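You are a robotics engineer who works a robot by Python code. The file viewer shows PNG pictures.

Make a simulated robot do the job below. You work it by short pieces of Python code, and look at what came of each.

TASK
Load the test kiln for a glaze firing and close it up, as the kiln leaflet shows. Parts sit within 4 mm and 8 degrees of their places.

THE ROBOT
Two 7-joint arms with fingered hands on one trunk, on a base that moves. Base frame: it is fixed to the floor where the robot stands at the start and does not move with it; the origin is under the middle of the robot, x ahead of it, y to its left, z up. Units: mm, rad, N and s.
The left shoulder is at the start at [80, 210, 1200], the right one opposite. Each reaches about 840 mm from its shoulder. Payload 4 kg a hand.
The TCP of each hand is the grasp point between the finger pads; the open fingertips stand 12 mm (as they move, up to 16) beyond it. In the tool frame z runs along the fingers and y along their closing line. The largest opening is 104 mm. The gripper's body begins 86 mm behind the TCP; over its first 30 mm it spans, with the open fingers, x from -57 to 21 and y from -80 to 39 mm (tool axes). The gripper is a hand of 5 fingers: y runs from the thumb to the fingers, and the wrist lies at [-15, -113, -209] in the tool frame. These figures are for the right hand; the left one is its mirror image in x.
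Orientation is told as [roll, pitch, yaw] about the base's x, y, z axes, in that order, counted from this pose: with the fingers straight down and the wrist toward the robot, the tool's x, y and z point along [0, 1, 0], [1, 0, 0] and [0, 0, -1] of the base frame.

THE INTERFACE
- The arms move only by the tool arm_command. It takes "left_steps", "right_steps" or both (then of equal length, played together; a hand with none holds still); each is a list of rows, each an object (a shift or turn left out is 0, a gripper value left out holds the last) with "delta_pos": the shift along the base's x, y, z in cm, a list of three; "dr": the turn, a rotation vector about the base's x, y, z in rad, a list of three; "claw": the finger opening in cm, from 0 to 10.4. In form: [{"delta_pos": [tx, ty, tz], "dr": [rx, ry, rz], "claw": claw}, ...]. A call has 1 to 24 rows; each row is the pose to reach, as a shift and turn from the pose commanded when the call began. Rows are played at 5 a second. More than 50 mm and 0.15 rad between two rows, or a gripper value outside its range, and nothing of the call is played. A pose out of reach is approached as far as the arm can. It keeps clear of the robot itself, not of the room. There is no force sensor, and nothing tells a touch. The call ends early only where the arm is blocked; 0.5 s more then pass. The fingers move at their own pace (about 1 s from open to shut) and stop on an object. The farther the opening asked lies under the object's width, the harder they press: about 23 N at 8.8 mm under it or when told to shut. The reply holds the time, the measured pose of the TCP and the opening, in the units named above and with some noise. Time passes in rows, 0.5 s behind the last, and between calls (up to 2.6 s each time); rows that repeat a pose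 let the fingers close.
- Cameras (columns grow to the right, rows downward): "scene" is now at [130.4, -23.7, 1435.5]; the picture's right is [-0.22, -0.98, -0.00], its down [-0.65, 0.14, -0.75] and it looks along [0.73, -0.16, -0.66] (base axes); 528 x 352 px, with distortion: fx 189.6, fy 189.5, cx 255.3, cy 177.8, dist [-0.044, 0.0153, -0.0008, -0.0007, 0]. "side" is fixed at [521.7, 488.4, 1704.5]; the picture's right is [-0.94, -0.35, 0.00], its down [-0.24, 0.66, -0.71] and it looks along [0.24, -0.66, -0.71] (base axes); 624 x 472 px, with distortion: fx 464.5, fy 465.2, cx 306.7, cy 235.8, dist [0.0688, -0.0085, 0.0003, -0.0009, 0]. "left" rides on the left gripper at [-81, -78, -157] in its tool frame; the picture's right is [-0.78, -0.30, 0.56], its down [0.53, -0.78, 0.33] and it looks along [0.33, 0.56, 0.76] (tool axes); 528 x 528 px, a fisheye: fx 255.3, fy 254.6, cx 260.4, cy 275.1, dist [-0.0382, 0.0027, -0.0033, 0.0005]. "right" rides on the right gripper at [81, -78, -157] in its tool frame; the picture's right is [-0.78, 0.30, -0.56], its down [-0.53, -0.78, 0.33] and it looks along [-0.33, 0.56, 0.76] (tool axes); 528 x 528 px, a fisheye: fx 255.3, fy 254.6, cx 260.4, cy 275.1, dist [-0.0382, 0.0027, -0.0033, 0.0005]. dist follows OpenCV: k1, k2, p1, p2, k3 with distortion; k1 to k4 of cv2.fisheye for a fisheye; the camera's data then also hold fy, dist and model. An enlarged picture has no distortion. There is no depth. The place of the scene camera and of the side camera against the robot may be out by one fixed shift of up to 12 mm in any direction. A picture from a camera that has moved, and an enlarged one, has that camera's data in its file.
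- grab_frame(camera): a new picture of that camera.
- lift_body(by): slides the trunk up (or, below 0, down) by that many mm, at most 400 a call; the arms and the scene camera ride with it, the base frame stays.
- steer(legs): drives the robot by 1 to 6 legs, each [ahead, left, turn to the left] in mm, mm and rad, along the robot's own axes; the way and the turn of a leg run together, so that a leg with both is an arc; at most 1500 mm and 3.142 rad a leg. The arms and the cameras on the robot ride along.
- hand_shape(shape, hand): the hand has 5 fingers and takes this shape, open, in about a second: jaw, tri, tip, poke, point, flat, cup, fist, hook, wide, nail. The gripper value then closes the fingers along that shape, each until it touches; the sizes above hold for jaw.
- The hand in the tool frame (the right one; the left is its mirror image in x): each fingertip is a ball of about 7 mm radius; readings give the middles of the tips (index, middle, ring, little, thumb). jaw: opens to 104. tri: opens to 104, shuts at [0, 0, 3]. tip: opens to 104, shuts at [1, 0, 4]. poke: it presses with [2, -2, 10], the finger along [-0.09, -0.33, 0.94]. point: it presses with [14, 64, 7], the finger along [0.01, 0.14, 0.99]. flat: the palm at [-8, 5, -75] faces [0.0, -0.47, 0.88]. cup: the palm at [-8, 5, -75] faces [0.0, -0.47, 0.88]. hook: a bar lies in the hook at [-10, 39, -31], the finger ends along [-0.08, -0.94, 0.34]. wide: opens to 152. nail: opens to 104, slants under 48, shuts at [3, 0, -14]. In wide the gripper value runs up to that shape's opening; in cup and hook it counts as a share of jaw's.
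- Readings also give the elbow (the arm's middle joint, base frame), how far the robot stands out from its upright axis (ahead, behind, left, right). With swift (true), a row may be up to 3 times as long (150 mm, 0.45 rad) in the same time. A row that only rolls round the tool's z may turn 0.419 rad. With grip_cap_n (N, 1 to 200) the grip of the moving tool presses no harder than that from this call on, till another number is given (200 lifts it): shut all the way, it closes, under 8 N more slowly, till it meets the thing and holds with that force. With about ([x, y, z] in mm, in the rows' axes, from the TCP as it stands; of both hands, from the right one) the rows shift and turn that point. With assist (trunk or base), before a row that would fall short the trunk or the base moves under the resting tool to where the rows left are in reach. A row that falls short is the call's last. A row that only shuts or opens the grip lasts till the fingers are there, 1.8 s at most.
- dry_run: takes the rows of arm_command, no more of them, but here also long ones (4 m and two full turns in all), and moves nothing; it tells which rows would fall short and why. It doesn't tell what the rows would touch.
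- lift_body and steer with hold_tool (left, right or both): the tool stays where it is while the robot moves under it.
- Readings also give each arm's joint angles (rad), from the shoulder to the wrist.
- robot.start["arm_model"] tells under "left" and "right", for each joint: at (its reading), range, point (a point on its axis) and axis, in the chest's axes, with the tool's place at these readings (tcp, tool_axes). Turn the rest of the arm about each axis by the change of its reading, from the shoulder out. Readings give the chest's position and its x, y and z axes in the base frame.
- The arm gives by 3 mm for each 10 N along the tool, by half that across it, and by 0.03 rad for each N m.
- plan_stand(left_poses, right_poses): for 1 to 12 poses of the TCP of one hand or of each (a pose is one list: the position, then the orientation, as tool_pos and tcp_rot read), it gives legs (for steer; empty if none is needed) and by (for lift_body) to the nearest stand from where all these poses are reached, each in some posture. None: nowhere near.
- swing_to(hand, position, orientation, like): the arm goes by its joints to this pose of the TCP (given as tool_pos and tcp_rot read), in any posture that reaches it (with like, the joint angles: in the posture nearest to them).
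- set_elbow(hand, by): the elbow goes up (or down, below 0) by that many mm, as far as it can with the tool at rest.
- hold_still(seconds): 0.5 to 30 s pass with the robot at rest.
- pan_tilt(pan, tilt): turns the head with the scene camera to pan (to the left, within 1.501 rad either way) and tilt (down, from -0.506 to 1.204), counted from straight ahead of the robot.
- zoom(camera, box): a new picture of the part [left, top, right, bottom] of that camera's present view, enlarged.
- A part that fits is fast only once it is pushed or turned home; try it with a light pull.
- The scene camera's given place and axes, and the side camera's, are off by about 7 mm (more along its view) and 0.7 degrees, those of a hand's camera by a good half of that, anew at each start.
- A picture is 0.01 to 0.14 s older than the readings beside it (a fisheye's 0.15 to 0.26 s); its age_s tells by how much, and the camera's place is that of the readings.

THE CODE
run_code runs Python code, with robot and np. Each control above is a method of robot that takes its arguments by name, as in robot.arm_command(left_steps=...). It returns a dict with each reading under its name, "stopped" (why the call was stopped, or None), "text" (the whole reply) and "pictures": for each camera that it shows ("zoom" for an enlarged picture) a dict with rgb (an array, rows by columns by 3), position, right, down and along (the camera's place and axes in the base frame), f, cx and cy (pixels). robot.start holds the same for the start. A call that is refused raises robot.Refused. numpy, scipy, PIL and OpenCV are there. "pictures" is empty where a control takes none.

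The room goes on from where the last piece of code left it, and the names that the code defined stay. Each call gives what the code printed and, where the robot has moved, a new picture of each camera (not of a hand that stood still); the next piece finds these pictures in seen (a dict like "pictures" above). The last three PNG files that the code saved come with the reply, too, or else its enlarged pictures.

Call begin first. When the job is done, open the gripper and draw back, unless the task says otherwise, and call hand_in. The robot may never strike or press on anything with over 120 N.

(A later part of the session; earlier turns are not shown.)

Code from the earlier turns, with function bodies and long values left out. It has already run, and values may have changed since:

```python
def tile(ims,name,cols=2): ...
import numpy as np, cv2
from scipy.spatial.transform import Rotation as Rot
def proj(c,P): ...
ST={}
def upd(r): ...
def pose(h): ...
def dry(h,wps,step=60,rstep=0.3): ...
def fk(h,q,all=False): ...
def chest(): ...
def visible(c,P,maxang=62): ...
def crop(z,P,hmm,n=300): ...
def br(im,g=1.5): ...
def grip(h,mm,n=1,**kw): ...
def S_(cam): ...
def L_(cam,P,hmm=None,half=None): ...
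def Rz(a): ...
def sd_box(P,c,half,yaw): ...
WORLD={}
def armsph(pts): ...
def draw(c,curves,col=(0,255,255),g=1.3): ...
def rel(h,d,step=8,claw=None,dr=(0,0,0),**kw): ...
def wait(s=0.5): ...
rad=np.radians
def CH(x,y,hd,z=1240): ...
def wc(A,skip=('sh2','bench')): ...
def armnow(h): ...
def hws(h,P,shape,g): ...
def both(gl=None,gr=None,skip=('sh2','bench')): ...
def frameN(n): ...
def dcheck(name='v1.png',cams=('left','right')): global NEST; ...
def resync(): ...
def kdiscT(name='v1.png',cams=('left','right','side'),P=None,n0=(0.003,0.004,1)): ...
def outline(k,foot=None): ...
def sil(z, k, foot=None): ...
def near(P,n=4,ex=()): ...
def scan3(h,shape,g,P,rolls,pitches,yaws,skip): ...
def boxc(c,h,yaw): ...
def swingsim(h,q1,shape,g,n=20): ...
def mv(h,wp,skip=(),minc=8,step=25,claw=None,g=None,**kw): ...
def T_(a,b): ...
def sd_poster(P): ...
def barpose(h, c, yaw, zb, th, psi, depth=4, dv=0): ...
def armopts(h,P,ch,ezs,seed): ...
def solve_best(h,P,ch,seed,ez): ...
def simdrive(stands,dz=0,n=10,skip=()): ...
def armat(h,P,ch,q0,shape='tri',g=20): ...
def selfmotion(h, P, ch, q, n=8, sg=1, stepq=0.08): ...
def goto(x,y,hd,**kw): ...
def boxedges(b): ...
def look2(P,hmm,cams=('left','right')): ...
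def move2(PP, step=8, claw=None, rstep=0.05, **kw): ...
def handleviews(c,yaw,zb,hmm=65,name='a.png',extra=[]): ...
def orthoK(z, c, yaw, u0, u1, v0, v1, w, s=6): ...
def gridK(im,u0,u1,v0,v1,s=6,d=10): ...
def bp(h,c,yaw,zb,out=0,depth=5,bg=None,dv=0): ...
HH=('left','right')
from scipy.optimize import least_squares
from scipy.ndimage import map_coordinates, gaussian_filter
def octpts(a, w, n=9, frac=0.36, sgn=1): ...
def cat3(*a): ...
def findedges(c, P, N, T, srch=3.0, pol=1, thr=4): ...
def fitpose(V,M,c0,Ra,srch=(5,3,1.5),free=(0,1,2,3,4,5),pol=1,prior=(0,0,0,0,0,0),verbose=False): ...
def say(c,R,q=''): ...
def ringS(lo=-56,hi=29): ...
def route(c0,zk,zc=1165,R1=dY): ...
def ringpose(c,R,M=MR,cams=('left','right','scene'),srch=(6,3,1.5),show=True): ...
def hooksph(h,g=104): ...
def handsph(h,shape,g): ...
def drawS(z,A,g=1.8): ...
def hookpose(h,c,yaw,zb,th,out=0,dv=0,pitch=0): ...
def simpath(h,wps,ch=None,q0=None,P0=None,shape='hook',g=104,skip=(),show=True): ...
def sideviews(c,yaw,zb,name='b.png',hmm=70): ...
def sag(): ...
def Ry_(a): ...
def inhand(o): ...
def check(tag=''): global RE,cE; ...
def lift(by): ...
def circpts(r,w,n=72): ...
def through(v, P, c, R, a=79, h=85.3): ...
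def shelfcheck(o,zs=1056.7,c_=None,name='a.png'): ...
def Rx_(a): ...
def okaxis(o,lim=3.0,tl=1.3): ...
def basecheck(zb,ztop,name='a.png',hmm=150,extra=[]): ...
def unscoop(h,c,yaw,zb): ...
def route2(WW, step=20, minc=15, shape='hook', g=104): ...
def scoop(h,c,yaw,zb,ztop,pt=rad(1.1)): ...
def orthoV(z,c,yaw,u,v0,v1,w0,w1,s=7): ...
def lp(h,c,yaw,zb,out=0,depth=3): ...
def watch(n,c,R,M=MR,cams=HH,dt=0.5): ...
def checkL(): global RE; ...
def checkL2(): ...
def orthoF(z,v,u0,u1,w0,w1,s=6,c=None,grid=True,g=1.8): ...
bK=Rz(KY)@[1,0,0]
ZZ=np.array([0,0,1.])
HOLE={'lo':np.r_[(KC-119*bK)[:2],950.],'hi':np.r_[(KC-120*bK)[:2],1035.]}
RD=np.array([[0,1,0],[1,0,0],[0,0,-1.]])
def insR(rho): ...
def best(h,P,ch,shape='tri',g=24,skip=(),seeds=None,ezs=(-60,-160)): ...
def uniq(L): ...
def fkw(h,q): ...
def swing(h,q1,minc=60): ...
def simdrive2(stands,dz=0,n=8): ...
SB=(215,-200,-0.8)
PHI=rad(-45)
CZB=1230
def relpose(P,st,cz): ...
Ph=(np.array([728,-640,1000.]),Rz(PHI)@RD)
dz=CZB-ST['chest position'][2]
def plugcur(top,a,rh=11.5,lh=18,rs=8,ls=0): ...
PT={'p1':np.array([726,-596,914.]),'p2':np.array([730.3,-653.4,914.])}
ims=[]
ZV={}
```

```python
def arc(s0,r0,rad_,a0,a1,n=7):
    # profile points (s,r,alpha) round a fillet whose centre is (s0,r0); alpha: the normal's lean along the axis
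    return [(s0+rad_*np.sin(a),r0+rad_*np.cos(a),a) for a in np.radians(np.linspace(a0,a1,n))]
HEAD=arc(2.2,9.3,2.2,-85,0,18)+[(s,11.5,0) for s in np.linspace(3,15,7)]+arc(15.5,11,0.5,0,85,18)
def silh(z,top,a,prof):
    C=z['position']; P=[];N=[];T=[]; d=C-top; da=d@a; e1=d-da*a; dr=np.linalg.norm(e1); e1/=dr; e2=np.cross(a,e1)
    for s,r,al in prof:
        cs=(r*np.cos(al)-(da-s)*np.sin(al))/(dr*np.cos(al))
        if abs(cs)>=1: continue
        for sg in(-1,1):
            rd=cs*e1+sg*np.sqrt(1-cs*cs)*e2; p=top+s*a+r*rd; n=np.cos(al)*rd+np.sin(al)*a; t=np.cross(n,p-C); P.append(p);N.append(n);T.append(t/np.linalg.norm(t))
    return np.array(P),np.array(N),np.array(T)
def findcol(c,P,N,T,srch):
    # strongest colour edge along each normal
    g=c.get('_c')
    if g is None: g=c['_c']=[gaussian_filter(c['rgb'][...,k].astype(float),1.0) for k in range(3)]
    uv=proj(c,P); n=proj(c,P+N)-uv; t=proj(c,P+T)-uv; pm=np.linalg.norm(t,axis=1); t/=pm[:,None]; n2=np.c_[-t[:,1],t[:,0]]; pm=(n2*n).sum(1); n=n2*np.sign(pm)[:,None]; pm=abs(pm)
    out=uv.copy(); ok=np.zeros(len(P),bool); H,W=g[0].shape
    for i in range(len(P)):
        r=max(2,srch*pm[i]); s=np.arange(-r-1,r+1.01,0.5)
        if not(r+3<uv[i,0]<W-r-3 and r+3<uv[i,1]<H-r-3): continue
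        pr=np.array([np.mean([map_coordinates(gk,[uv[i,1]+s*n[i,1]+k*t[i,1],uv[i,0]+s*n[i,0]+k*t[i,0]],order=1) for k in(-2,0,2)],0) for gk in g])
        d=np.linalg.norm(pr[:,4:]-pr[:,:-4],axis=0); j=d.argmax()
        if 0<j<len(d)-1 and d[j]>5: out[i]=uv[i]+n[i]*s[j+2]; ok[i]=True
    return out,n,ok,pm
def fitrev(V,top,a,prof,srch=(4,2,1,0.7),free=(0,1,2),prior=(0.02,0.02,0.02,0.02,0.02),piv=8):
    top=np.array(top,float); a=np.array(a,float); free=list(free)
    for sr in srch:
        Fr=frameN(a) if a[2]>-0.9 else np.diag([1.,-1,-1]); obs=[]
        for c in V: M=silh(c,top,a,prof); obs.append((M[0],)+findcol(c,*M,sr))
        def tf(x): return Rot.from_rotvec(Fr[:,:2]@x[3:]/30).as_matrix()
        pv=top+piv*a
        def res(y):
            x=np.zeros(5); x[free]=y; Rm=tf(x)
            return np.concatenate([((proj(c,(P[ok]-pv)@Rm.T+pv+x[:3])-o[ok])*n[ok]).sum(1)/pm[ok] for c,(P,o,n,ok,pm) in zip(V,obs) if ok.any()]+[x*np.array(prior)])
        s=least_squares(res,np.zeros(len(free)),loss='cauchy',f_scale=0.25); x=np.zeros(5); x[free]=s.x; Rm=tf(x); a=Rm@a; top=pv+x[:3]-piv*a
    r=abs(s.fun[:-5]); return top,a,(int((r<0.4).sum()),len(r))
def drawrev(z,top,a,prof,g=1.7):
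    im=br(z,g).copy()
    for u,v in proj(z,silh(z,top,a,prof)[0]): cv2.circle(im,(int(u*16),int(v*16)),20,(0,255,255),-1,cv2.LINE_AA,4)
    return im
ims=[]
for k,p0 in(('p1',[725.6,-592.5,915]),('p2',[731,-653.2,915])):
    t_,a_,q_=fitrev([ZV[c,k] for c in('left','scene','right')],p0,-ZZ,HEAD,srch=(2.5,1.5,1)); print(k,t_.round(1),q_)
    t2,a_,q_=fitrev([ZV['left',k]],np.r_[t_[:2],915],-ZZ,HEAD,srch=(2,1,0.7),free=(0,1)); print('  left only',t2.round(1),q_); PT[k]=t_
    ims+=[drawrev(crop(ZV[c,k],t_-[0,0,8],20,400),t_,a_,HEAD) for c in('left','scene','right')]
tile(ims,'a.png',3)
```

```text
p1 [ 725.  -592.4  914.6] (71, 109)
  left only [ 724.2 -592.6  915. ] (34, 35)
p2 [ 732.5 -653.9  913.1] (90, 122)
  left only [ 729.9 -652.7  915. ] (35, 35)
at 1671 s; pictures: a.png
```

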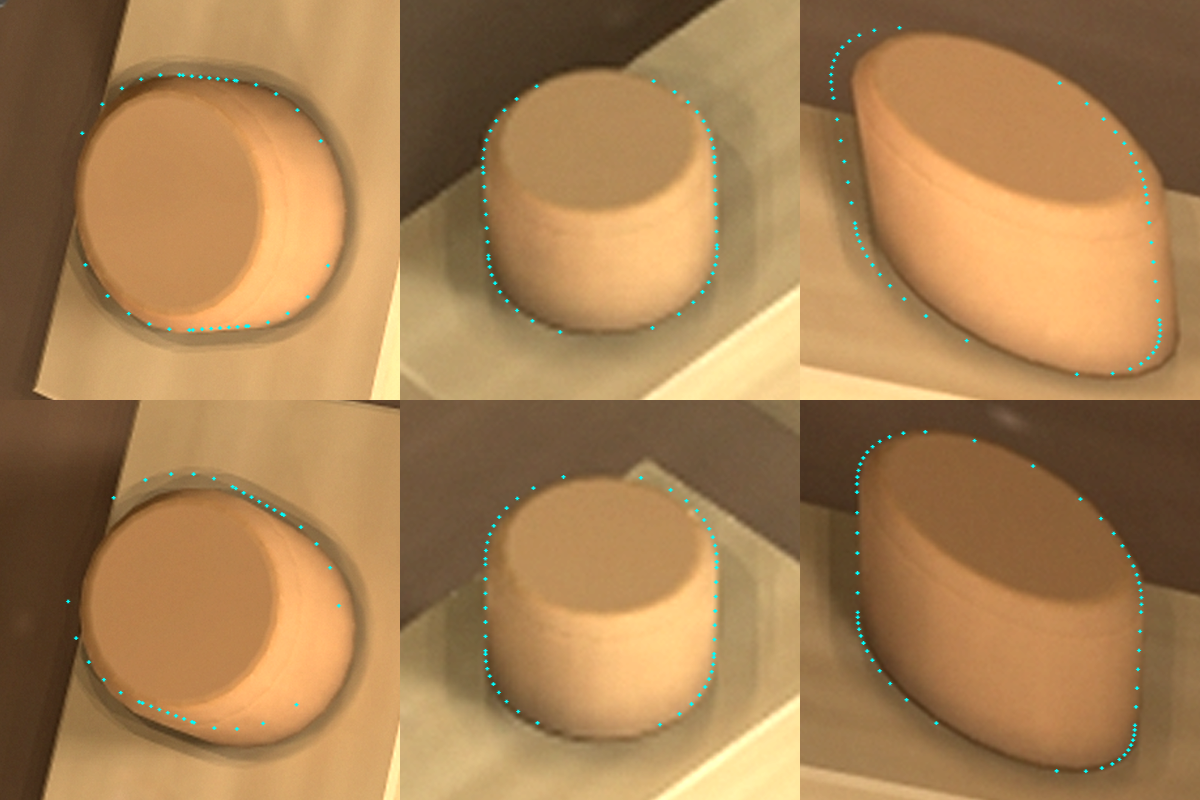

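```python
PT={'p1':np.array([724.4,-592.6,914.5]),'p2':np.array([730.2,-652.8,914.5])}
for k in PT: WORLD[k]=(WORLD[k][0],PT[k]-[0,0,16],[(0,11.5),(16,11.5)])
WORLD['block']=(sd_box,np.array([727.3,-623,879.5]),np.array([18,55,19]),0.093)
RP=Rz(PHI)@RD
def plugpose(k,dz=0): return PT[k]-[0,0,3.3-dz]-RP[:,1]*1.0,RP
def pickplug(k):
    mv('left',[plugpose(k,24)],minc=5,step=12,claw=34)
    S_('left'); z=L_('left',PT[k]-[0,0,6],30); t_,a_,q_=fitrev([z],PT[k],-ZZ,HEAD,srch=(3,1.5,0.7),free=(0,1)); print(k,t_.round(1),q_)
    assert q_[0]>12 and np.linalg.norm(t_-PT[k])<3; PT[k]=t_; im=drawrev(z,t_,a_,HEAD)
    move2({'left':plugpose(k,0)},step=4)
    S_('left'); z=L_('left',PT[k]-[0,0,6],36); S_('scene'); z2=L_('scene',PT[k]-[0,0,3],36); S_('right'); z3=L_('right',PT[k]-[0,0,3],36)
    tile([im,br(z,1.7),br(z2,1.7),br(z3,1.7)],'a.png'); print(ST['left_finger_gap'],ST['left_fingertips'])
pickplug('p1')
```

```text
clearance (14.3, 'p1', [724.0, -592.0, 935.0]) joint margin 0.74 q [0.38, 1.17, -1.33, 1.26, 0.62, -1.22, 0.89] elbow [ 684. -204. 1110.]
p1 [ 726.  -591.1  914.5] (35, 41)
errors {'left': [-0.5, -0.1, -0.4]}
35.0 [[-8.7, 24.1, 3.7], [9.3, 23.5, 4.4], [24.5, -6.6, -55.1], [35.7, -8.1, -62.4], [0.1, -24.9, 3.1]]
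at 1676 s; pictures: scene, left, side, a.png
```

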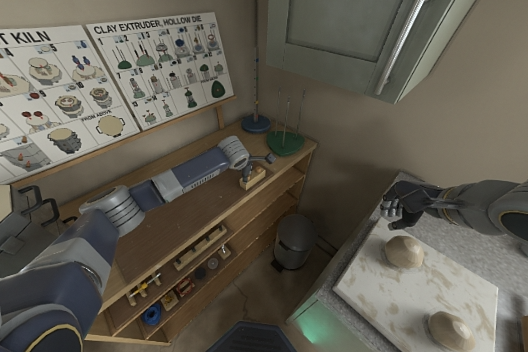

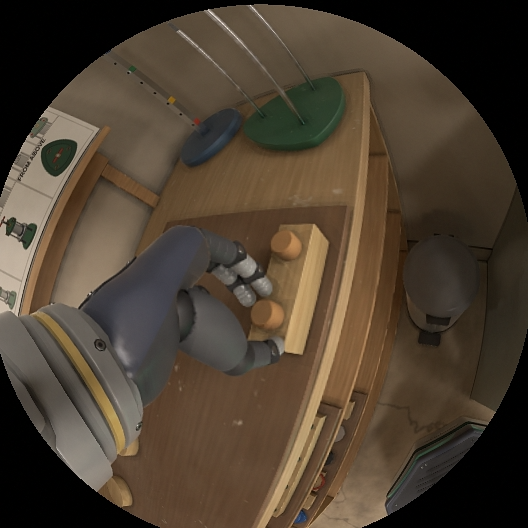

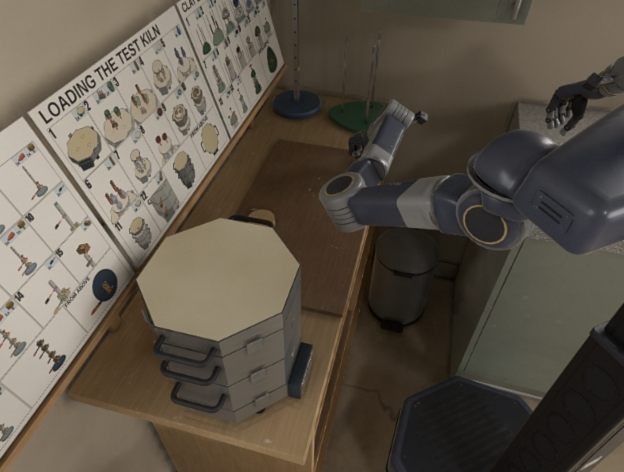

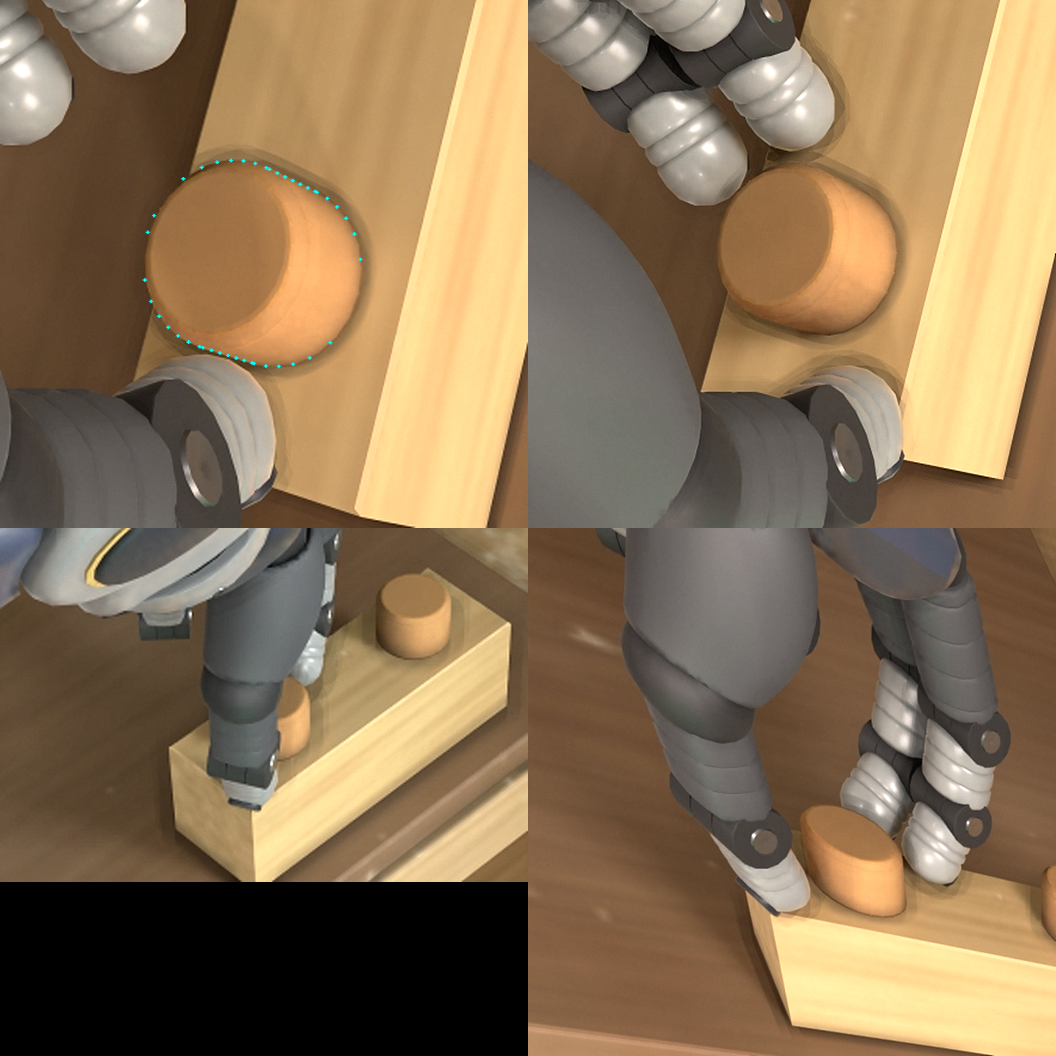

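```python
p0_=pose('left')[0]
grip('left',0,n=4,grip_cap_n=10); wait(); print(ST['left_finger_gap'],ST['left_fingertips'],pose('left')[0]-p0_)
rel('left',[0,0,12],step=3); rel('left',[0,0,48],step=6); wait(); print(ST['left_finger_gap'],ST['left_fingertips'])
def handviews(hmm=45,cams=('left','scene','right','side'),off=20):
    p,R=pose('left'); P=p+R[:,2]*off; V={}
    for cam in cams:
        c=S_(cam)
        if visible(c,P,25): V[cam]=L_(cam,P,hmm)
    return V
V=handviews(); tile([br(z,1.7) for z in V.values()],'a.png'); print(list(V))
```

```text
15.3 [[-9.4, 16.3, 4.4], [8.0, 13.6, 3.7], [25.4, -5.9, -64.6], [36.2, -7.3, -69.0], [-0.2, -17.0, 3.0]] [0.2 0.  0.3]
16.7 [[-9.4, 16.3, 4.4], [8.8, 13.7, 3.7], [24.9, -4.5, -65.3], [37.1, -4.5, -70.8], [1.1, -16.2, 3.3]]
['left', 'scene', 'side']
at 1683 s; pictures: scene, left, side, a.png
```

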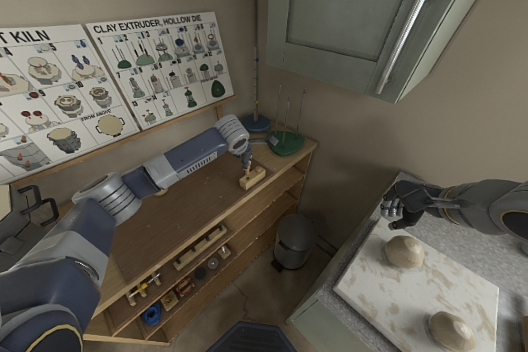

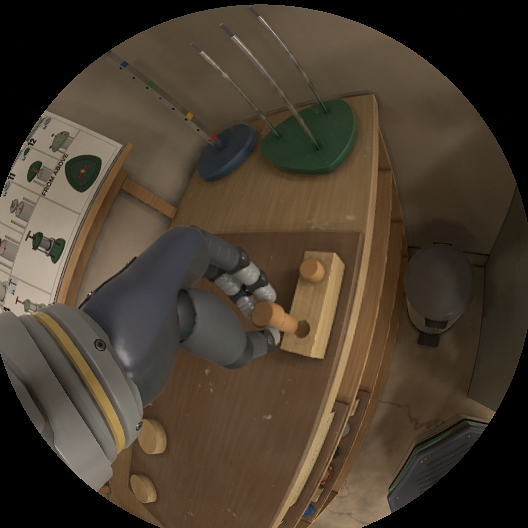

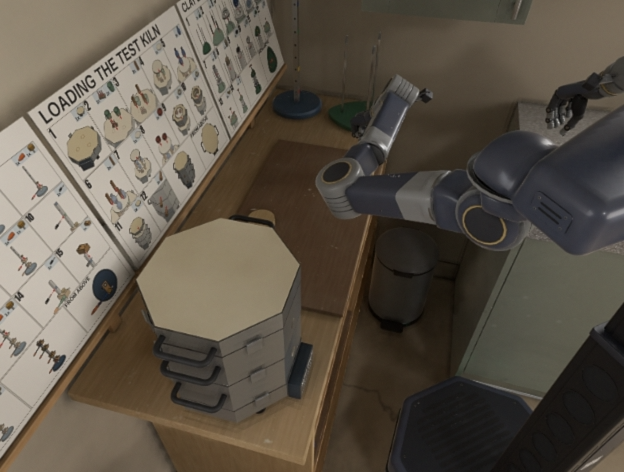

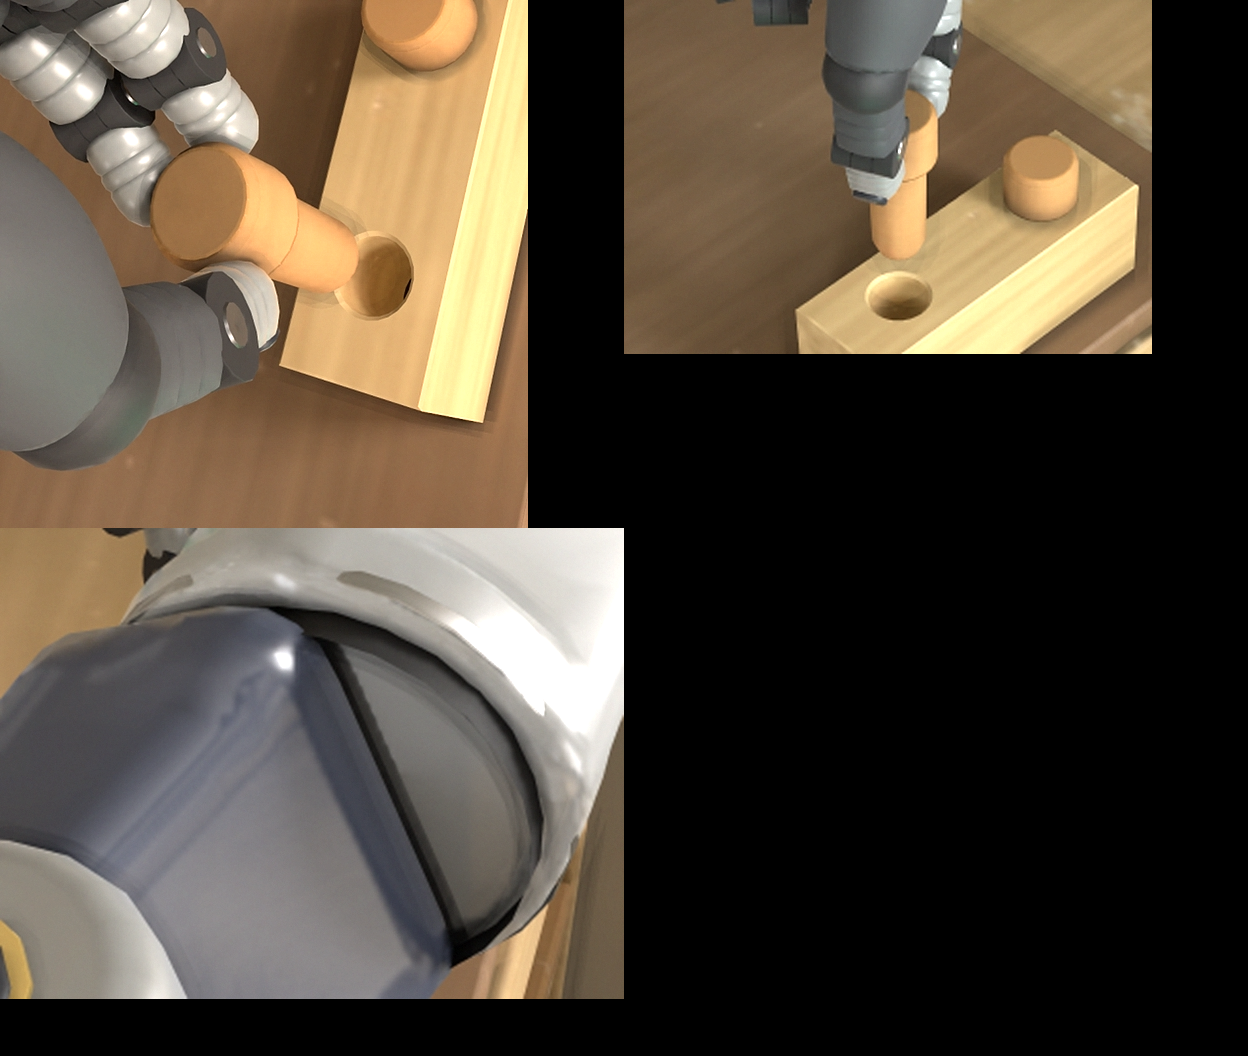

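```python
def PLUG(rs=8.0,L=50,f=3.5): return HEAD+[(s,rs,0) for s in np.linspace(24,L-f-1,9)]+arc(L-f,rs-f,f,0,85,18)
p,R=pose('left'); V['left']=L_('left',p+R[:,2]*20,34)
for rs in(7.7,8.0,8.3,8.6):
    print(rs,[(L,fitrev([V['left'],V['scene']],p-R[:,2]*3.3+R[:,1],R[:,2],PLUG(rs,L),srch=(2.5,1.5,0.8),free=range(5))[2]) for L in(46,48,50,52,54)])
t_,a_,q_=fitrev([V['left'],V['scene']],p-R[:,2]*3.3+R[:,1],R[:,2],PLUG(8.3,50),srch=(2.5,1.5,0.8),free=range(5)); print((t_-p)@R,(a_@R).round(3).tolist(),q_)
tile([drawrev(V['left'],t_,a_,PLUG(8.3,50)),drawrev(crop(V['scene'],t_+a_*25,32,528),t_,a_,PLUG(8.3,50))],'a.png')
```

```text
7.7 [(46, (78, 106)), (48, (89, 126)), (50, (94, 118)), (52, (89, 118)), (54, (85, 110))]
8.0 [(46, (85, 108)), (48, (88, 123)), (50, (94, 114)), (52, (85, 110)), (54, (71, 106))]
8.3 [(46, (79, 105)), (48, (83, 112)), (50, (84, 112)), (52, (90, 106)), (54, (81, 100))]
8.6 [(46, (80, 103)), (48, (79, 106)), (50, (95, 106)), (52, (80, 99)), (54, (80, 92))]
[-2.6  2.  -2.9] [0.02, 0.01, 1.0] (84, 112)
at 1683 s; pictures: a.png
```

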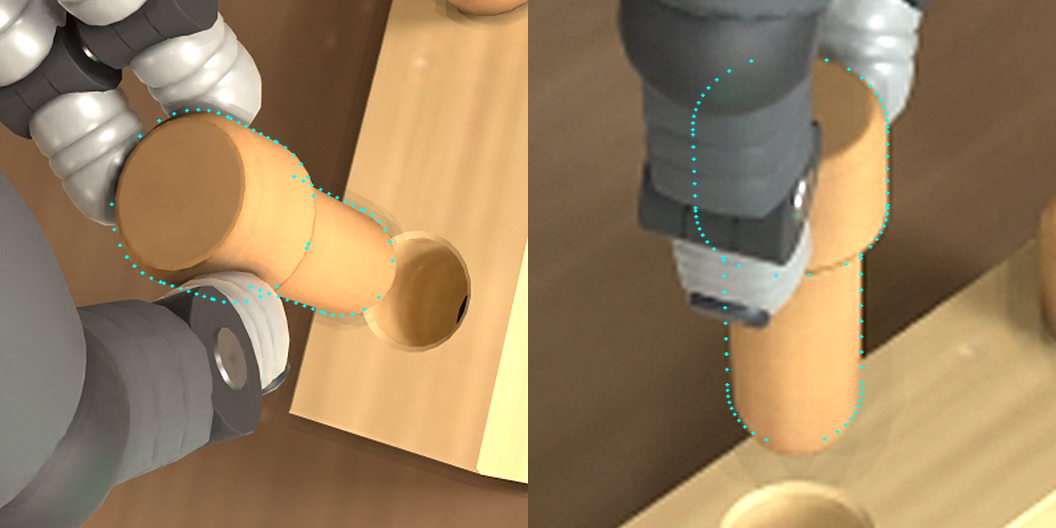

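```python
PP_=PLUG(8.2,50,4)
def plug_in_hand():
    p,R=pose('left'); S_('left'); z=L_('left',p+R[:,2]*20,34)
    t_,a_,q_=fitrev([z],p+R@PIH[0],R@PIH[1],PP_,srch=(2.0,1.2,0.7),free=range(5),prior=(0.3,0.3,0.3,0.1,0.1)); return (t_-p)@R,a_@R,q_,z,t_,a_
PIH=((t_-p)@R,a_@R); r_=plug_in_hand(); print(r_[0].round(1),r_[1].round(3).tolist(),r_[2])
RHO=rad(-70); RI=insR(RHO)
SC=(90,-170,0.05); CZC=1200; chC=CH(*SC,CZC)
for ez in(900,950,1000):
    P=(HOLE['lo']-110*bK,RI); q,e,pts,m=solve_best('left',P,chC,[0.89,0.38,-1.45,1.55,1.74,1.26,-0.24],ez); print(ez,q.round(2).tolist(),round(e,1),m.min().round(2),np.round(pts[3]),(pts[3]-chC[0])@chC[1],wc(armsph(pts),()))
    if ez==950: qI=q
simpath('left',[(HOLE['lo']-12*bK,RI),(HOLE['lo']-110*bK,RI),(HOLE['hi']-110*bK,RI),(HOLE['hi']-12*bK,RI)],ch=chC,q0=qI,P0=P,shape='tri',g=17)
q0=np.array(ST['left_joint angles']); cp,cR_=chest()
for f in np.linspace(0,1,7): P_,T_=fk('left',q0+(qI-q0)*f)[:2]; print(P_.round(),T_[:,2].round(2))
```

```text
[0.5 6.8 4.6] [0.003, -0.046, 0.999] (55, 62)
900 [1.49, 0.19, -2.17, 1.57, 1.49, 1.34, -0.13] 0.0 0.38 [143. 112. 907.] [  66.7  279.2 -293. ] (195.3, 'board')
950 [0.91, 0.56, -2.04, 1.57, 1.91, 1.75, -0.08] 0.0 0.26 [238. 192. 950.] [ 165.4  354.  -250. ] (195.3, 'board')
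1000 [0.7, 0.79, -2.14, 1.57, 2.21, 1.99, 0.05] 0.0 0.02 [307. 208. 996.] [ 235.3  366.9 -203.5] (195.3, 'board')
left [684.  62. 950.] hand (-0.5, 'kr_body') arm (102.6, 'board') margin (0.26, 6) e 0.0 [0.57, 0.66, -1.65, 1.28, 2.04, 1.59, -0.01]
left [586.  54. 950.] hand (3.4, 'kr_body') arm (106.2, 'board') margin (0.25, 6) e 0.0 [0.91, 0.56, -2.04, 1.57, 1.91, 1.76, -0.08]
left [ 585.   54. 1035.] hand (81.6, 'cbox') arm (196.0, 'board') margin (0.24, 6) e 0.0 [0.88, 0.64, -1.93, 1.83, 1.95, 1.76, -0.33]
left [ 683.   62. 1035.] hand (0.5, 'kr_body') arm (140.8, 'board') margin (0.25, 6) e 0.0 [0.61, 0.74, -1.59, 1.53, 2.11, 1.6, -0.25]
[ 629.   95. -258.] [-0. -0. -1.]
[ 610.    7. -289.] [ 0.  -0.3 -0.9]
[ 584.  -54. -270.] [ 0.1 -0.7 -0.7]
[ 574.  -61. -222.] [ 0.3 -0.9 -0.4]
[ 577.   -4. -187.] [ 0.6 -0.8 -0. ]
[ 565.   96. -197.] [ 0.9 -0.5  0.1]
[ 507.  199. -250.] [ 1.  0. -0.]
at 1683 s; pictures: 3950_zoom.png
```

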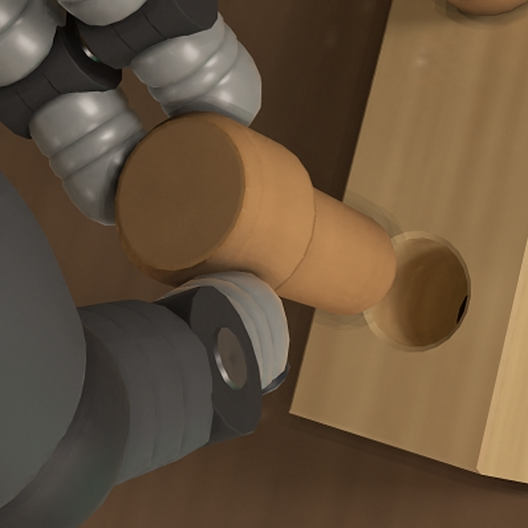

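```python
def PLUG(rs=8.0,L=50,f=3.5,rh=11.5): return arc(2.2,rh-2.2,2.2,-85,0,18)+[(s,rh,0) for s in np.linspace(3,15,7)]+arc(15.5,rh-0.5,0.5,0,85,18)+[(s,rs,0) for s in np.linspace(24,L-f-1,9)]+arc(L-f,rs-f,f,0,85,18)
p,R=pose('left')
for rh in(10.7,11.0,11.25,11.5):
    o_=[]
    for rs in(7.75,8.0,8.25):
        t_,a_,q_=fitrev([V['left'],V['scene']],p+R@[-1.5,1.5,-3.3],R[:,2],PLUG(rs,50,4,rh),srch=(2,1.2,0.7),free=range(5)); t2,a2,q2=fitrev([V['left']],t_,a_,PLUG(rs,50,4,rh),srch=(1.2,0.7),free=range(5))
        o_.append((rs,q_,((t_-p)@R).round(1).tolist(),((t2-p)@R).round(1).tolist()))
    print(rh,o_)
for SC_,cz in(((50,-150,0.1),1180),((20,-150,0.1),1180),((40,-190,0.1),1180),((40,-190,0.2),1200)):
    chC=CH(*SC_,cz); print(SC_,cz)
    for ez in(900,930):
        P=(HOLE['lo']-110*bK,RI); q,e,pts,m=solve_best('left',P,chC,[0.6,0.5,-1.45,1.45,1.8,1.3,-0.24],ez); print('  ',ez,q.round(2).tolist(),round(e,1),m.min().round(2),np.round(pts[3]))
        q2=simpath('left',[(HOLE['lo']-12*bK,RI)],ch=chC,q0=q,P0=P,shape='tri',g=17)
```

```text
10.7 [(7.75, (107, 126), [-3.4, 3.0, -2.3], [-4.4, 1.4, -5.1]), (8.0, (100, 124), [-3.4, 2.6, -2.7], [-4.2, 1.5, -4.3]), (8.25, (92, 119), [-3.5, 2.4, -3.0], [-4.8, 1.1, -5.4])]
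11.0 [(7.75, (112, 122), [-2.9, 3.4, -2.1], [-2.8, 3.1, -1.8]), (8.0, (105, 125), [-3.0, 3.0, -2.4], [-2.3, 3.7, -1.0]), (8.25, (95, 117), [-3.1, 2.8, -2.4], [-2.4, 3.7, -0.7])]
11.25 [(7.75, (105, 122), [-2.6, 3.8, -1.7], [-0.9, 5.3, 1.7]), (8.0, (97, 120), [-2.8, 2.8, -2.4], [-0.9, 5.2, 1.8]), (8.25, (81, 110), [-2.9, 2.0, -2.8], [-0.9, 5.0, 2.2])]
11.5 [(7.75, (88, 115), [-2.2, 3.6, -1.9], [0.5, 7.0, 4.6]), (8.0, (94, 113), [-2.5, 2.2, -2.7], [-1.0, 4.1, 1.3]), (8.25, (92, 107), [-2.5, 2.2, -2.8], [0.5, 6.4, 5.1])]
(50, -150, 0.1) 1180
   900 [0.59, 0.37, -1.5, 1.46, 1.73, 1.49, -0.19] 0.0 0.51 [177. 152. 900.]
left [684.  62. 950.] hand (-0.5, 'kr_body') arm (102.6, 'board') margin (0.51, 6) e 0.0 [0.25, 0.64, -1.25, 1.11, 1.95, 1.45, -0.07]
   930 [0.57, 0.58, -1.71, 1.46, 1.96, 1.69, -0.14] 0.0 0.32 [224. 187. 930.]
left [684.  62. 950.] hand (-0.5, 'kr_body') arm (102.6, 'board') margin (0.32, 6) e 0.0 [0.28, 0.75, -1.46, 1.11, 2.13, 1.54, -0.02]
(20, -150, 0.1) 1180
   900 [0.4, 0.39, -1.26, 1.36, 1.72, 1.42, -0.18] 0.0 0.58 [162. 136. 900.]
left [684.  62. 950.] hand (-0.5, 'kr_body') arm (102.6, 'board') margin (0.58, 6) e 0.0 [0.13, 0.68, -1.1, 0.97, 1.92, 1.37, -0.03]
   930 [0.47, 0.59, -1.56, 1.36, 1.96, 1.62, -0.12] 0.0 0.39 [205. 174. 930.]
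left [684.  62. 950.] hand (-0.5, 'kr_body') arm (102.6, 'board') margin (0.4, 6) e 0.0 [0.18, 0.79, -1.36, 0.97, 2.13, 1.48, 0.02]
(40, -190, 0.1) 1180
   900 [0.77, 0.37, -1.55, 1.48, 1.71, 1.37, -0.16] 0.0 0.64 [151. 123. 900.]
left [684.  62. 950.] hand (-0.5, 'kr_body') arm (102.6, 'board') margin (0.63, 6) e 0.0 [0.36, 0.65, -1.27, 1.12, 1.94, 1.35, -0.04]
   930 [0.73, 0.57, -1.74, 1.48, 1.93, 1.57, -0.11] 0.0 0.44 [193. 164. 930.]
left [684.  62. 950.] hand (-0.5, 'kr_body') arm (102.6, 'board') margin (0.44, 6) e 0.0 [0.39, 0.75, -1.46, 1.12, 2.1, 1.45, 0.01]
(40, -190, 0.2) 1200
   900 [0.39, 0.29, -1.16, 1.34, 1.58, 1.26, -0.1] 0.0 0.75 [129.  91. 910.]
left [684.  62. 950.] hand (-0.5, 'kr_body') arm (102.6, 'board') margin (0.72, 6) e 0.0 [0.08, 0.62, -1.02, 0.94, 1.81, 1.27, 0.04]
   930 [0.5, 0.46, -1.49, 1.34, 1.8, 1.43, -0.08] 0.0 0.58 [161. 133. 930.]
left [684.  62. 950.] hand (-0.5, 'kr_body') arm (102.6, 'board') margin (0.58, 6) e 0.0 [0.15, 0.71, -1.27, 0.94, 1.99, 1.36, 0.07]
at 1683 s; pictures: none, as the robot has not moved
```

```python
PP_=PLUG(7.75,50,4,11.0); HEAD=PP_[:43]; PIH=(np.array([-2.9,3.4,-2.1]),np.array([0.01,0,1.]))
WORLD.pop('p1')
SC=(40,-185,0.15); CZC=1195; chC=CH(*SC,CZC)
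qI,e,pts,m=solve_best('left',(HOLE['lo']-125*bK+[0,0,30],RI),chC,[0.6,0.35,-1.4,1.4,1.65,1.3,-0.15],912); print(qI.round(2).tolist(),e,m.min(),pts[3])
rel('left',[0,0,70],step=12); wait()
assert simdrive2([(150,-192,-0.6,0),(40,-185,-0.4,0)])>45
goto(150,-192,-0.6); goto(40,-185,-0.4); both(skip=())
print(ST['left_finger_gap'],swingsim('left',qI,'tri',17))
swing('left',qI); both(skip=()); print(ST['left_finger_gap'])
r_=plug_in_hand(); print(r_[0].round(1),r_[1].round(3).tolist(),r_[2]); tile([drawrev(r_[3],r_[4],r_[5],PP_)],'a.png',1)
```

```text
[0.69, 0.34, -1.5, 1.53, 1.7, 1.36, -0.22] 5.141711037596008e-12 0.6448486242062097 [137.4 123.3 912. ]
drive clearance {'left': (81.0, 'kr_t12'), 'right': (78.1, 'counter')}
base [152.1, -189.9, -0.595] None
base [41.8, -187.1, -0.398] None
pair 247 L (150.7, 'kr_body') (247.0, 'v2') R (79.1, 'counter') elbows [487.6, -16.3, 1158.5] [-44.8, -684.6, 1119.1] chest 1232.1
16.7 (122.4, 'board', 1.0, [618.0, -265.0, 1016.0])
Traceback (most recent call last):
  File "code249", line 9, in <module>
    swing('left',qI); both(skip=()); print(ST['left_finger_gap'])
    ~~~~~^^^^^^^^^^^
  File "code238", line 6, in swing
    r=upd(robot.swing_to(hand=h,position=[float(a) for a in p],orientation=[float(a) for a in R2rpy(R)],like=[float(a) for a in q1])); wait()
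          ~~~~~~~~~~~~~~^^^^^^^^^^^^^^^^^^^^^^^^^^^^^^^^^^^^^^^^^^^^^^^^^^^^^^^^^^^^^^^^^^^^^^^^^^^^^^^^^^^^^^^^^^^^^^^^^^^^^^^^^^^^
Refused: it found no way there; nothing moved
at 1688 s; pictures: scene, right, left, side
```

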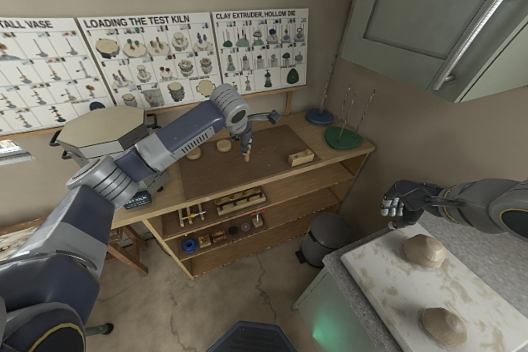

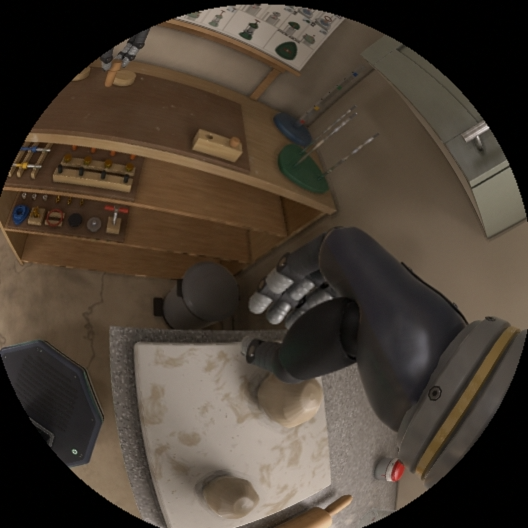

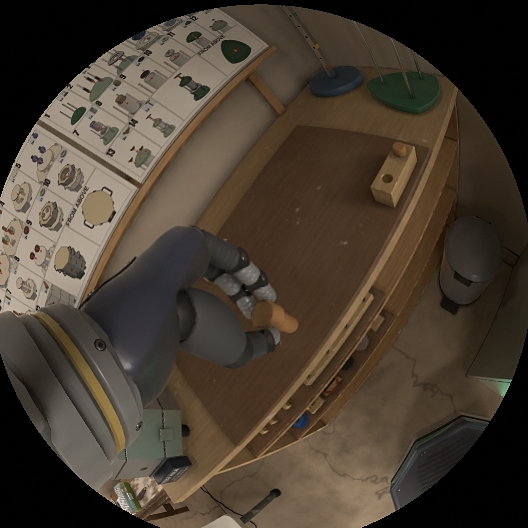

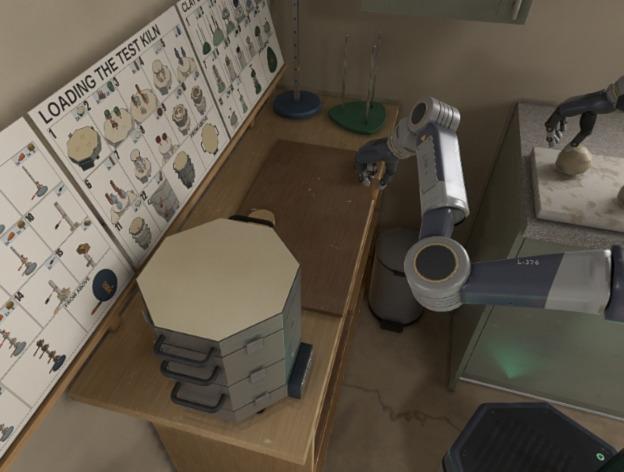

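```python
q0=np.array(ST['left_joint angles']); print(q0.round(2).tolist())
for f in(0.25,0.72,1.0):
    try: swing('left',q0+(qI-q0)*f)
    except robot.Refused as e: print(f,e); break
both(skip=()); print(ST['left_finger_gap'])
r_=plug_in_hand(); print(r_[0].round(1),r_[1].round(3).tolist(),r_[2]); tile([drawrev(r_[3],r_[4],r_[5],PP_)],'a.png',1)
```

```text
[0.37, 1.35, -1.2, 1.32, 0.77, -1.43, 0.83]
left None [0.466, 1.086, -1.267, 1.393, 0.984, -0.742, 0.574] [ 593.3 -455.8 1003.4] [456.6, 11.5, 1086.3]
0.72 it found no way there; nothing moved
pair 216 L (142.9, 'board') (232.0, 'kiln') R (80.6, 'counter') elbows [456.6, 11.5, 1086.3] [-44.8, -684.6, 1119.1] chest 1233.4
15.6
[-1.7  3.1  0.5] [0.009, -0.033, 0.999] (47, 57)
at 1690 s; pictures: scene, left, side, a.png
```

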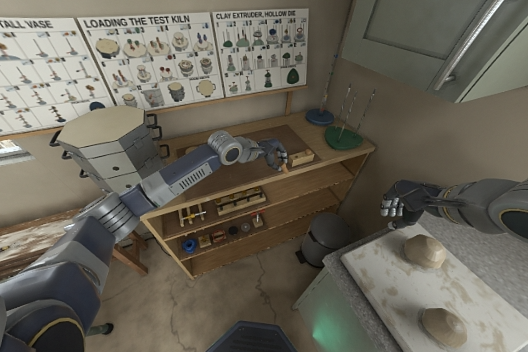

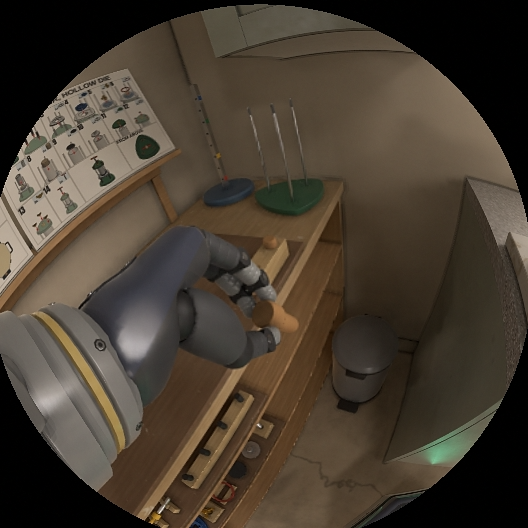

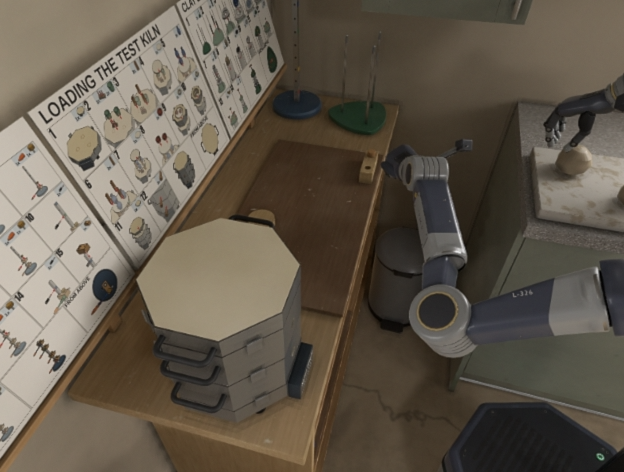

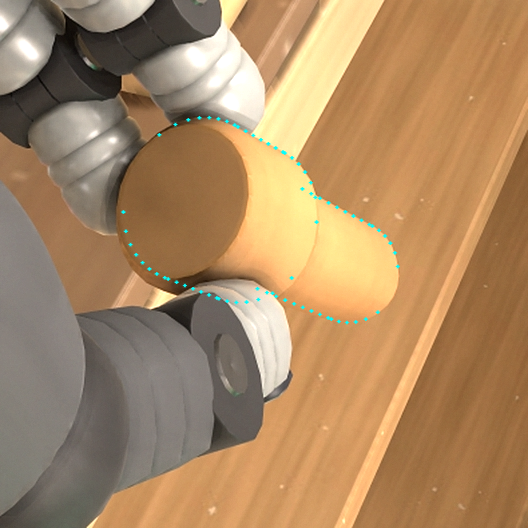

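```python
for f in(1.0,0.88,0.8,0.65,0.58):
    try: swing('left',q0+(qI-q0)*f); print('ok',f); break
    except robot.Refused as e: print(f,e)
print(ST['left_joint angles'])
if ST['left_joint angles'][5]<0:
    wps=[fkw('left',q0+(qI-q0)*f) for f in np.linspace(0.3,1,15)]
    print(dry('left',wps))
```

```text
1.0 it found no way there; nothing moved
0.88 it found no way there; nothing moved
0.8 it found no way there; nothing moved
0.65 it found no way there; nothing moved
0.58 it found no way there; nothing moved
[0.466, 1.086, -1.267, 1.393, 0.984, -0.742, 0.574]
every row is in reach
left fingertips at the last pose, as now bent (base frame): [[627.0, -257.0, 1031.0], [628.0, -255.0, 1013.0], [561.0, -232.0, 992.0], [558.0, -226.0, 981.0], [614.0, -280.0, 1012.0]]
at 1690 s; pictures: scene, side
```

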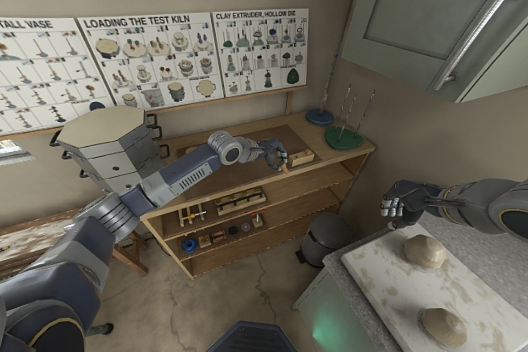

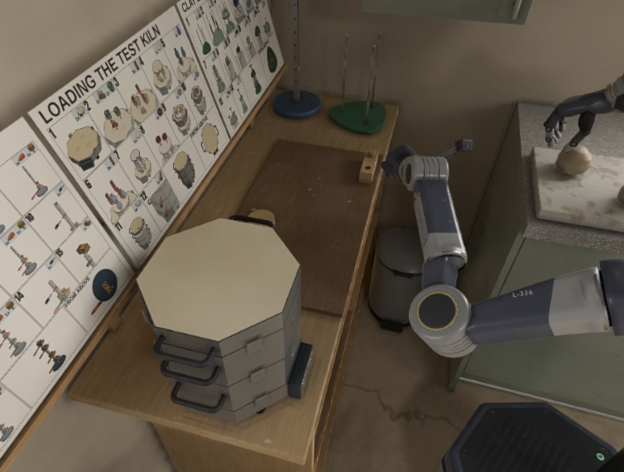

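```python
qa=np.array(ST['left_joint angles']); p,R=pose('left'); pm,Rm=fkw('left',qa)
def jrows(qs):
    rows=[]
    for q_ in qs:
        p1,R1=fkw('left',q_); rows.append({'delta_pos':list(map(float,(p1-pm)/10)),'dr':list(map(float,Rot.from_matrix(R1@Rm.T).as_rotvec()))})
    return rows
qs=[qa+np.eye(7)[5]*d for d in np.linspace(0.12,1.44,12)]
r=robot.dry_run(left_steps=jrows(qs)); print({k:v for k,v in r.items() if k!='pictures'})
print([fkw('left',q_)[0].round().tolist() for q_ in qs[::3]+qs[-1:]],swingsim('left',qs[-1],'tri',17))
```

```text
{'stopped': None, 'text': 'every row is in reach\nleft fingertips at the last pose, as now bent (base frame): [[568.0, -441.0, 1333.0], [584.0, -443.0, 1324.0], [593.0, -381.0, 1284.0], [604.0, -377.0, 1279.0], [567.0, -449.0, 1301.0]]', 'every row is in reach': '', 'left fingertips at the last pose, as now bent (base frame)': [[568.0, -441.0, 1333.0], [584.0, -443.0, 1324.0], [593.0, -381.0, 1284.0], [604.0, -377.0, 1279.0], [567.0, -449.0, 1301.0]]}
[[596.0, -468.0, 1030.0], [604.0, -496.0, 1110.0], [600.0, -497.0, 1194.0], [585.0, -470.0, 1273.0], [571.0, -439.0, 1318.0]] (146.8, 'board', 0.0, [591.0, -453.0, 1007.0])
at 1690 s; pictures: scene, side
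```

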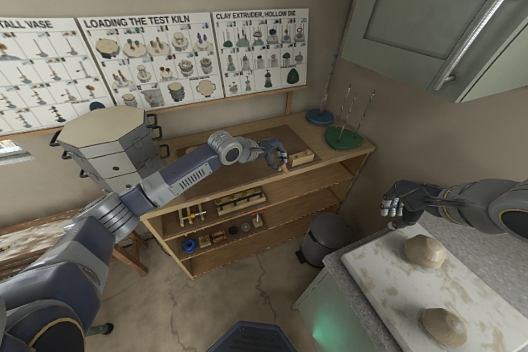

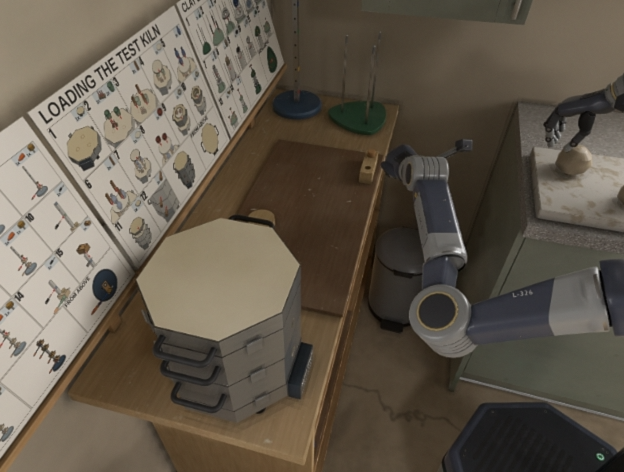

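```python
for f in(0.42,0.61,0.8,1.0):
    try: swing('left',q0+(qI-q0)*f); print('ok',f,ST['left_finger_gap'])
    except robot.Refused as e: print(f,e); break
both(skip=())
r_=plug_in_hand(); print(r_[0].round(1),r_[1].round(3).tolist(),r_[2],ST['left_fingertips']); tile([drawrev(r_[3],r_[4],r_[5],PP_)],'a.png',1)
```

```text
left None [0.508, 0.899, -1.285, 1.422, 1.171, -0.297, 0.344] [ 565.6 -491.3 1033.9] [424.5, 15.4, 1036.6]
ok 0.42 15.4
left None [0.56, 0.686, -1.325, 1.459, 1.241, 0.229, 0.229] [ 576.3 -472.8 1077.6] [375.8, 20.4, 996.9]
ok 0.61 15.4
left None [0.614, 0.475, -1.356, 1.499, 1.433, 0.73, -0.01] [ 616.2 -390.6 1081.7] [321.1, 19.8, 966.0]
ok 0.8 15.5
left None [0.675, 0.258, -1.405, 1.543, 1.616, 1.278, -0.241] [ 618.7 -266.7 1015.6] [261.1, 12.1, 939.5]
ok 1.0 16.0
pair 242 L (121.8, 'board') (236.0, 'kiln') R (78.8, 'counter') elbows [261.1, 12.1, 939.5] [-43.6, -682.9, 1119.8] chest 1231.3
[-2.   2.3 -1.5] [0.023, -0.039, 0.999] (49, 59) [[-8.9, 15.4, 3.3], [9.0, 11.8, 4.6], [24.9, -4.5, -65.3], [37.1, -4.5, -70.8], [0.0, -16.5, 2.6]]
at 1698 s; pictures: scene, left, side, a.png
```

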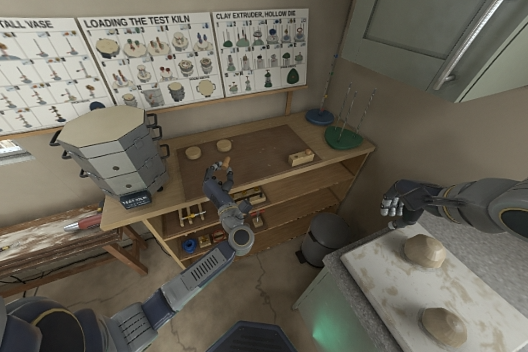

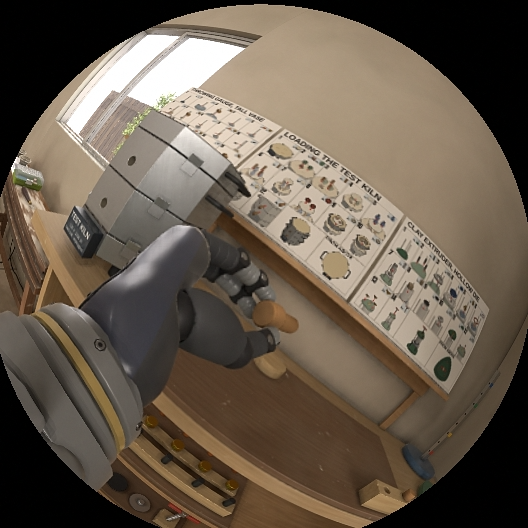

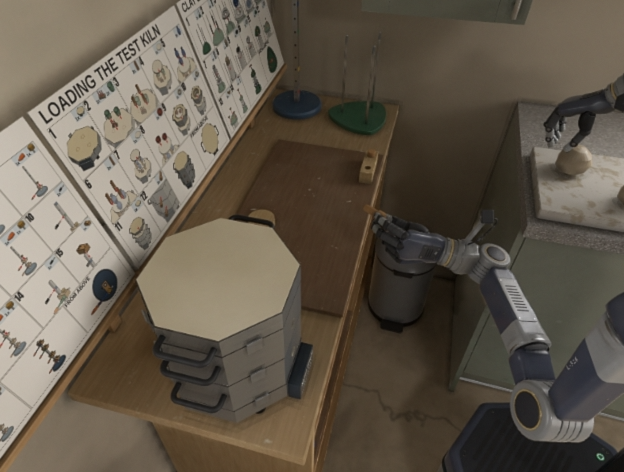

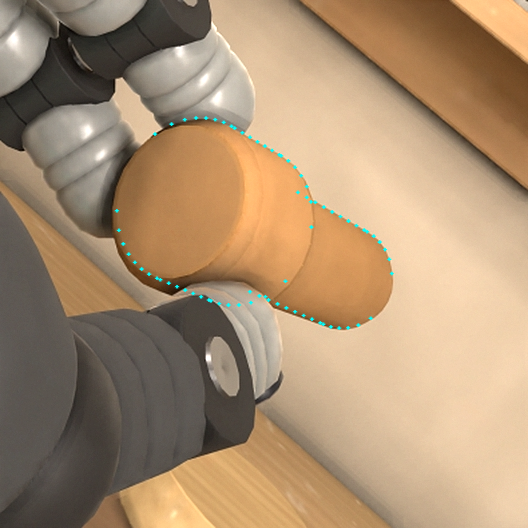

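```python
assert simdrive2([(40,-185,0.15,0),(40,-185,0.15,-30)],n=14)>45
p,R=pose('left'); tip=p+R[:,2]*48; x0,y0,h0=ST['robot x, y, heading']
print(min(wc(np.r_[Rz(a)@(tip-[x0,y0,0])+[x0,y0,0],8][None],()) for a in np.linspace(0,0.55,20)))
goto(40,-185,0.15); r=upd(robot.lift_body(by=-30)); wait(); both(skip=())
upd(robot.pan_tilt(pan=0.25,tilt=0.65))
mv('left',[(HOLE['lo']-(48+25)*bK,RI)],minc=10,step=10); print(ST['left_joint angles'])
V=handviews(hmm=55,off=45); print(list(V)); tile([br(z,1.6) for z in V.values()],'a.png')
```

```text
drive clearance {'left': (84.5, 'kr_body'), 'right': (48.8, 'counter')}
(49.4, 'kr_body')
base [35.6, -185.2, 0.146] None
pair 241 L (111.1, 'cbox') (127.0, 'kiln') R (49.4, 'counter') elbows [123.6, 101.7, 911.7] [224.2, -650.2, 1088.0] chest 1203.2
clearance (48.2, 'cbox', [623.0, 57.0, 950.0]) joint margin 0.66 q [0.4, 0.45, -1.27, 1.24, 1.75, 1.35, -0.06] elbow [182. 116. 930.]
[0.421, 0.426, -1.255, 1.258, 1.726, 1.326, -0.068]
['left', 'scene', 'side']
at 1705 s; pictures: scene, right, left, side, a.png
```

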